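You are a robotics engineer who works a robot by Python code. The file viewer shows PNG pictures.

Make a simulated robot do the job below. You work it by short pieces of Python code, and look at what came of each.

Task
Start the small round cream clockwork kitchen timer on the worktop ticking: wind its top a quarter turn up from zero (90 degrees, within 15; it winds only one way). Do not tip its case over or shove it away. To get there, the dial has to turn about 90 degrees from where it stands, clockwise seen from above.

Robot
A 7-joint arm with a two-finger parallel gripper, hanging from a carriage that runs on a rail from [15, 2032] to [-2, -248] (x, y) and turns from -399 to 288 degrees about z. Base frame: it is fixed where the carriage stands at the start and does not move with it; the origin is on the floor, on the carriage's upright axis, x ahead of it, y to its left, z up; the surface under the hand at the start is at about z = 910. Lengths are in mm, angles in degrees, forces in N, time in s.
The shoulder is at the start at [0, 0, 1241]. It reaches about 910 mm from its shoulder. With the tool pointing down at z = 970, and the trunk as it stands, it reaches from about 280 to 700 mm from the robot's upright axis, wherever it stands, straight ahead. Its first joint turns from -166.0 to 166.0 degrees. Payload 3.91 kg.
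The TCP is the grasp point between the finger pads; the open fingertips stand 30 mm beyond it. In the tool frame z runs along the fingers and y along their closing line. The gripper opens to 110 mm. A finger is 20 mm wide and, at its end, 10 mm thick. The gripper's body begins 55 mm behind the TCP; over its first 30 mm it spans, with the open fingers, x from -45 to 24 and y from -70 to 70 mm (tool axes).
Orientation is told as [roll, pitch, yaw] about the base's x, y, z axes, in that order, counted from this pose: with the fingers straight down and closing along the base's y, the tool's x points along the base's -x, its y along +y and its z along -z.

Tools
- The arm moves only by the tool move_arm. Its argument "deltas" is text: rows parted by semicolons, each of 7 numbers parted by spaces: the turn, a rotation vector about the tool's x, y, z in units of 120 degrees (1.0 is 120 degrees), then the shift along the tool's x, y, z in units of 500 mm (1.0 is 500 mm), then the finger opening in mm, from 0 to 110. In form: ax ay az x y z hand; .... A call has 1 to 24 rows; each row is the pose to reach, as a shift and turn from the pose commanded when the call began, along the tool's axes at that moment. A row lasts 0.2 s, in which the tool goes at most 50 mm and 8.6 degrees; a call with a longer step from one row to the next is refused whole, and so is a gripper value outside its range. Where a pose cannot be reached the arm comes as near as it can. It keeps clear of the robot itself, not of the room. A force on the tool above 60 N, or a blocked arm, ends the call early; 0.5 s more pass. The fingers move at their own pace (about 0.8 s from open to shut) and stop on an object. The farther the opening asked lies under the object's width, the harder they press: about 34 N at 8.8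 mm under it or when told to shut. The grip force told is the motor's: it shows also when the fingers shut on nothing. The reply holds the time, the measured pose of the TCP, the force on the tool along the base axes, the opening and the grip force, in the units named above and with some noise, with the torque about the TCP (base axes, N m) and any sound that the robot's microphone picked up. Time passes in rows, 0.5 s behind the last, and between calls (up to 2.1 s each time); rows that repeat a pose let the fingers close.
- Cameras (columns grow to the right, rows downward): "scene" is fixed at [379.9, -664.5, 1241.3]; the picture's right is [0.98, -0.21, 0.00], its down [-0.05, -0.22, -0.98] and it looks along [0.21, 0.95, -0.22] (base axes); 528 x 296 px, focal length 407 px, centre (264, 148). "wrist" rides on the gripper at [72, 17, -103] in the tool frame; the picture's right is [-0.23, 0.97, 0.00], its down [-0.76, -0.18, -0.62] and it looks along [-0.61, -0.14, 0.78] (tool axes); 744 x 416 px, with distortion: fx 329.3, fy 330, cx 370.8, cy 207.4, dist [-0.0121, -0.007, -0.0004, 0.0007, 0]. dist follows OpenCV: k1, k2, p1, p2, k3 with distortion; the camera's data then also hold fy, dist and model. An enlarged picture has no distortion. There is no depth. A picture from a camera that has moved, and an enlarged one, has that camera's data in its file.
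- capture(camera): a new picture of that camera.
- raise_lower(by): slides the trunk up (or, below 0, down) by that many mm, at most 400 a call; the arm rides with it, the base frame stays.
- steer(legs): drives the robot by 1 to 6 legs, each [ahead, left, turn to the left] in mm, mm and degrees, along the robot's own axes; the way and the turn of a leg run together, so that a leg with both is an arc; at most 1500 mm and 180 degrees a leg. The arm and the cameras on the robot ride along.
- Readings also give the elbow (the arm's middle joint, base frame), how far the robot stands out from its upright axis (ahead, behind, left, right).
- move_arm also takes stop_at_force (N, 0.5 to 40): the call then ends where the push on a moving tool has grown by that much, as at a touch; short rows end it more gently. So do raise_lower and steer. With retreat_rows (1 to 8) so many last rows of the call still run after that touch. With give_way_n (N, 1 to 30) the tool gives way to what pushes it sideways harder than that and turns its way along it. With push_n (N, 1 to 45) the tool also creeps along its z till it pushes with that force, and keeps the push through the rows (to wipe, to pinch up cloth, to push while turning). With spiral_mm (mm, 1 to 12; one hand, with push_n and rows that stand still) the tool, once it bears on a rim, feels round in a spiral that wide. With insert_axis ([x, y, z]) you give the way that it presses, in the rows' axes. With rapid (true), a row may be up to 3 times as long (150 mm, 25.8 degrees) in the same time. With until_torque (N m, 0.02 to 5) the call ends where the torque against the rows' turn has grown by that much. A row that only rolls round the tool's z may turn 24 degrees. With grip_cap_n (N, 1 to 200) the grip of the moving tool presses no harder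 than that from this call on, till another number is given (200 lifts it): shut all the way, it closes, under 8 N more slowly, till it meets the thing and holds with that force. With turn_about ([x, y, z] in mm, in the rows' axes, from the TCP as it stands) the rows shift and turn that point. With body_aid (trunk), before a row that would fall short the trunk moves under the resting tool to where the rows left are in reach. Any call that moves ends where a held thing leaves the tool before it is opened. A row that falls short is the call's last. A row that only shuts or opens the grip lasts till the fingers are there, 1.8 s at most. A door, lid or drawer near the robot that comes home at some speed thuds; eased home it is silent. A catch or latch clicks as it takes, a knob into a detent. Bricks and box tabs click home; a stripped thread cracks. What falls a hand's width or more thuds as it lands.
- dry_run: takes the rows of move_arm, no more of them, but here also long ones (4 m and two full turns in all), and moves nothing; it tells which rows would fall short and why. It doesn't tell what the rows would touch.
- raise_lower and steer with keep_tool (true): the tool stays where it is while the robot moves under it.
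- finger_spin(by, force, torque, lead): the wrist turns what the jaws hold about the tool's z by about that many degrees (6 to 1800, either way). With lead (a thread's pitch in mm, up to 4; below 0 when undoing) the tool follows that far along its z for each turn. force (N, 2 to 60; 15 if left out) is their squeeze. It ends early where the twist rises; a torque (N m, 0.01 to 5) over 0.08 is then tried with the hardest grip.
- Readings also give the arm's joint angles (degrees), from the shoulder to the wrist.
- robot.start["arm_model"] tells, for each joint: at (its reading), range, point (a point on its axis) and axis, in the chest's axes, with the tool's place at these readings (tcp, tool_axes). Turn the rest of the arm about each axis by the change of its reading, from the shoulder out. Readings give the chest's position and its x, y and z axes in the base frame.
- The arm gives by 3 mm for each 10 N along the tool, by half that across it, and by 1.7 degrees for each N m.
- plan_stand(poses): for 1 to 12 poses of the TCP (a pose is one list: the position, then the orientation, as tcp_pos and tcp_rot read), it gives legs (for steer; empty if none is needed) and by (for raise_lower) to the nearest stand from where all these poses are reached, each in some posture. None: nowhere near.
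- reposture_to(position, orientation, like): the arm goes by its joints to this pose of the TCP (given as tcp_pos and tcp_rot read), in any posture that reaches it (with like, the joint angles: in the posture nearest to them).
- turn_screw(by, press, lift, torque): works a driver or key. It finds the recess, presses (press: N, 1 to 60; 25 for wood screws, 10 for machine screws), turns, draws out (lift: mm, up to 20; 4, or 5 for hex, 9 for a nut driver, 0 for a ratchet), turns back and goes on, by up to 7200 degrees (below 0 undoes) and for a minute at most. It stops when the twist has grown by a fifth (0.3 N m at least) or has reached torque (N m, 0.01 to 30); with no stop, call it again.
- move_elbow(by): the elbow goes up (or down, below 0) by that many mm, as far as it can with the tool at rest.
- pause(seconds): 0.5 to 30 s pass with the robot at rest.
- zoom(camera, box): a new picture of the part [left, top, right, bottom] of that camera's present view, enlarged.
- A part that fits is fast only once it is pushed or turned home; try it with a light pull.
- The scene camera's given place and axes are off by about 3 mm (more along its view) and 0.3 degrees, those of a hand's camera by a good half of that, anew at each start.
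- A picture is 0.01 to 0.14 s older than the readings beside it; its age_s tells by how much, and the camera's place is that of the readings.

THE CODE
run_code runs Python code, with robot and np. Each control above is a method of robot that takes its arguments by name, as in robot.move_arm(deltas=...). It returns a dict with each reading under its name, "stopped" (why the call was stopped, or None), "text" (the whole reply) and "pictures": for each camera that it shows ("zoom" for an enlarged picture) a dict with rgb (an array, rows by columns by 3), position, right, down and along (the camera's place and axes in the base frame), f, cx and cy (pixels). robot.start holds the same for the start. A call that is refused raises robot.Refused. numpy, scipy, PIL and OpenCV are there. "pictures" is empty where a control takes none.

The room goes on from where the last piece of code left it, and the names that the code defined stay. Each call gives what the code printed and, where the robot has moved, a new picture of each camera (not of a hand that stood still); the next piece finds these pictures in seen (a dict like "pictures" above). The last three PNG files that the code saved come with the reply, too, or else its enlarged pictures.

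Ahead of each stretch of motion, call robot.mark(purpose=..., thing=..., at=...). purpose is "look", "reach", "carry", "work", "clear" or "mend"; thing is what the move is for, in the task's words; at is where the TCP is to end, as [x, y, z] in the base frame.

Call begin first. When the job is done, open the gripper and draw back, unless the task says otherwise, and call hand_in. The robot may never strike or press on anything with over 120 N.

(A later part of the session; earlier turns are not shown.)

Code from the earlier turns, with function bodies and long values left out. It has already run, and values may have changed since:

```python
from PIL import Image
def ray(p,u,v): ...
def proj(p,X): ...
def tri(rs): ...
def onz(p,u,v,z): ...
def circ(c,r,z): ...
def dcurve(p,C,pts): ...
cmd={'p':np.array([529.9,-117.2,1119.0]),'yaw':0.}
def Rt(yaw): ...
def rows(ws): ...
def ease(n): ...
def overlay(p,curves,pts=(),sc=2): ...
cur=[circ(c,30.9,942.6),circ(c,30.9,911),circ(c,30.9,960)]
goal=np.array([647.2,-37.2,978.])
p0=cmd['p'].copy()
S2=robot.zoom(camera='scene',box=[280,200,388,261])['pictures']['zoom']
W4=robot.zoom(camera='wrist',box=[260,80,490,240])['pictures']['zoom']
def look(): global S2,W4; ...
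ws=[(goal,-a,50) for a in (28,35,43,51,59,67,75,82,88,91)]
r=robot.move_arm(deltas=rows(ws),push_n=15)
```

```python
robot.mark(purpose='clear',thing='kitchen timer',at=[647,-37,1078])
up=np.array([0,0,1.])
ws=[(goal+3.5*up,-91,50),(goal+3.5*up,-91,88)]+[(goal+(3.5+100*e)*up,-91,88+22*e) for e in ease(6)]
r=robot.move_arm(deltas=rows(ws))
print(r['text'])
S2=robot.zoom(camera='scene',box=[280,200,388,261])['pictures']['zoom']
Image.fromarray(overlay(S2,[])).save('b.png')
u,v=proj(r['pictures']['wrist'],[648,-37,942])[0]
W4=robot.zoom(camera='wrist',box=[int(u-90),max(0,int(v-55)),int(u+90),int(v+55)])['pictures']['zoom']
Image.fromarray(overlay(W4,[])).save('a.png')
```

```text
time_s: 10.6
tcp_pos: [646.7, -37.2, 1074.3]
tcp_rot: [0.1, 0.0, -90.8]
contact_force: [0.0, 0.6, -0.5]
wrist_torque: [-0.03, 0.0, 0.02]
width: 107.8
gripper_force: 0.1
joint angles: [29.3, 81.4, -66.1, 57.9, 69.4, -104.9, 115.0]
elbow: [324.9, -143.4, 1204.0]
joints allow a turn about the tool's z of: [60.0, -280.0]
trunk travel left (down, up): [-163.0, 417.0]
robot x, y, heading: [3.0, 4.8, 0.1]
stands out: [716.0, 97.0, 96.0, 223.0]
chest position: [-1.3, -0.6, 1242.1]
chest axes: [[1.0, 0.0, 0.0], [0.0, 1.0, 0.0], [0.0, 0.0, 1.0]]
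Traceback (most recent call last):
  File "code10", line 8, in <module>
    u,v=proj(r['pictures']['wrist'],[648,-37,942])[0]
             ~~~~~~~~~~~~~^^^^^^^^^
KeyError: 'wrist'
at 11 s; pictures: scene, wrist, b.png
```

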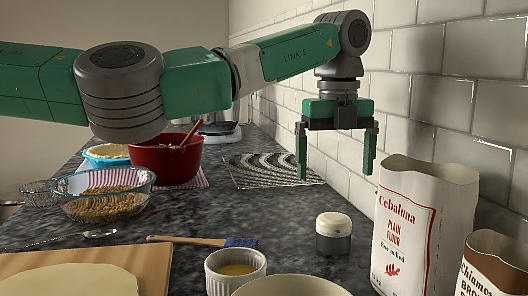

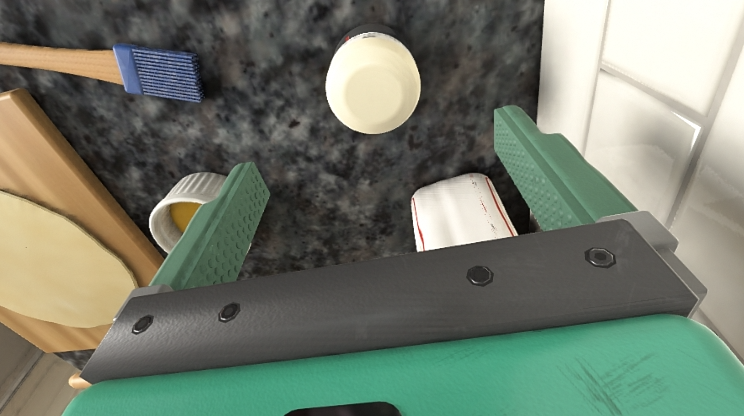

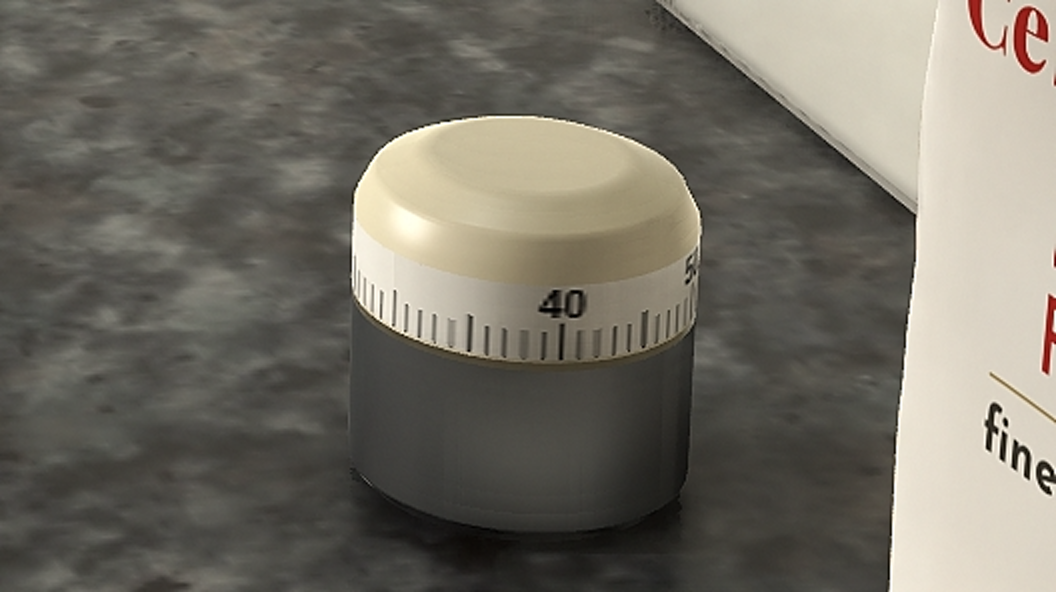

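```python
W4=robot.zoom(camera='wrist',box=[310,5,434,75])['pictures']['zoom']
Image.fromarray(overlay(W4,[])).save('a.png')
```

```text
at 11 s; pictures: a.png
```

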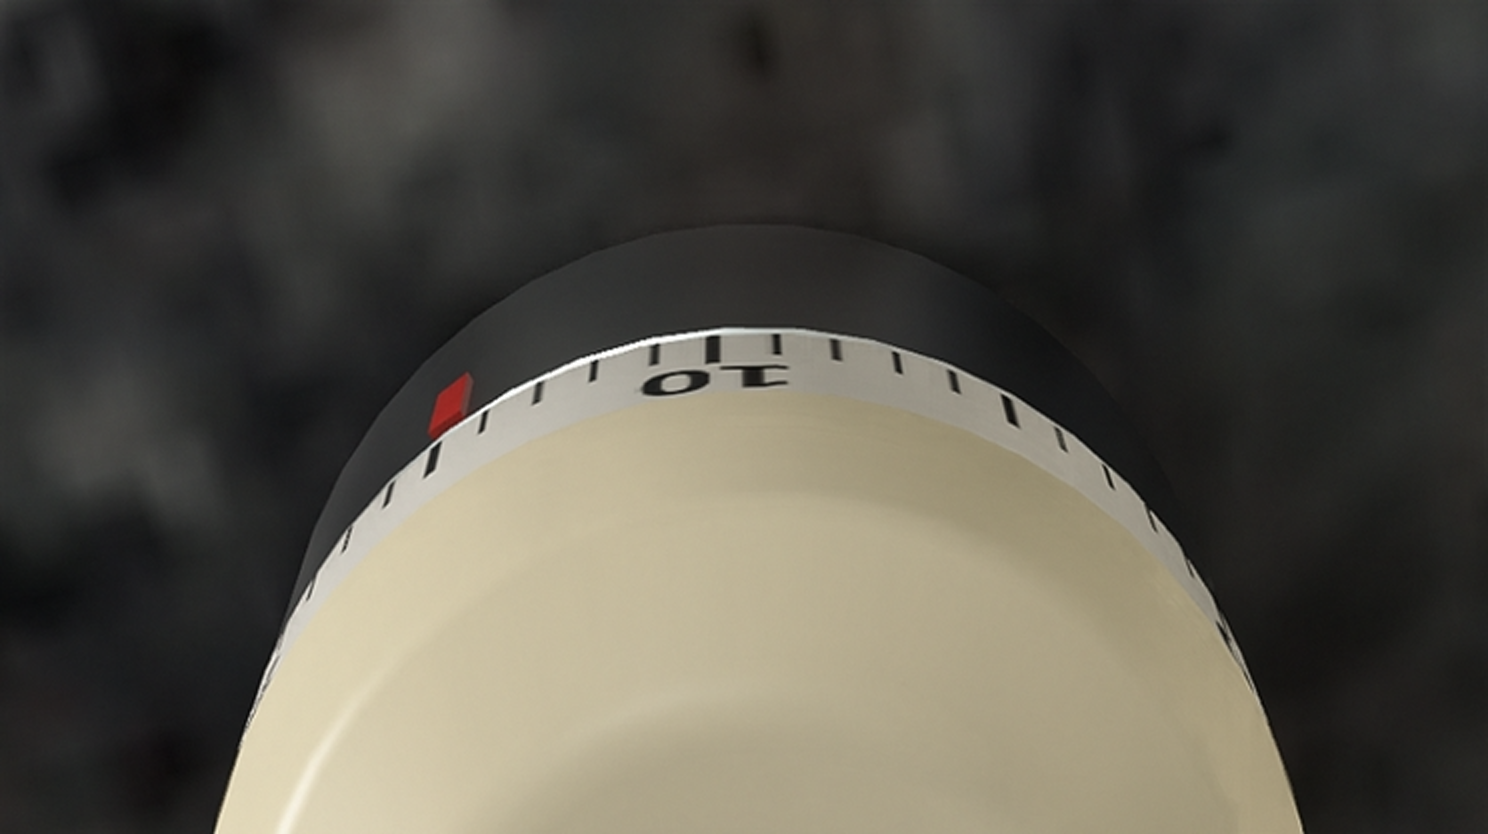

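Request:
hand_in()

```text
Handed in.
```

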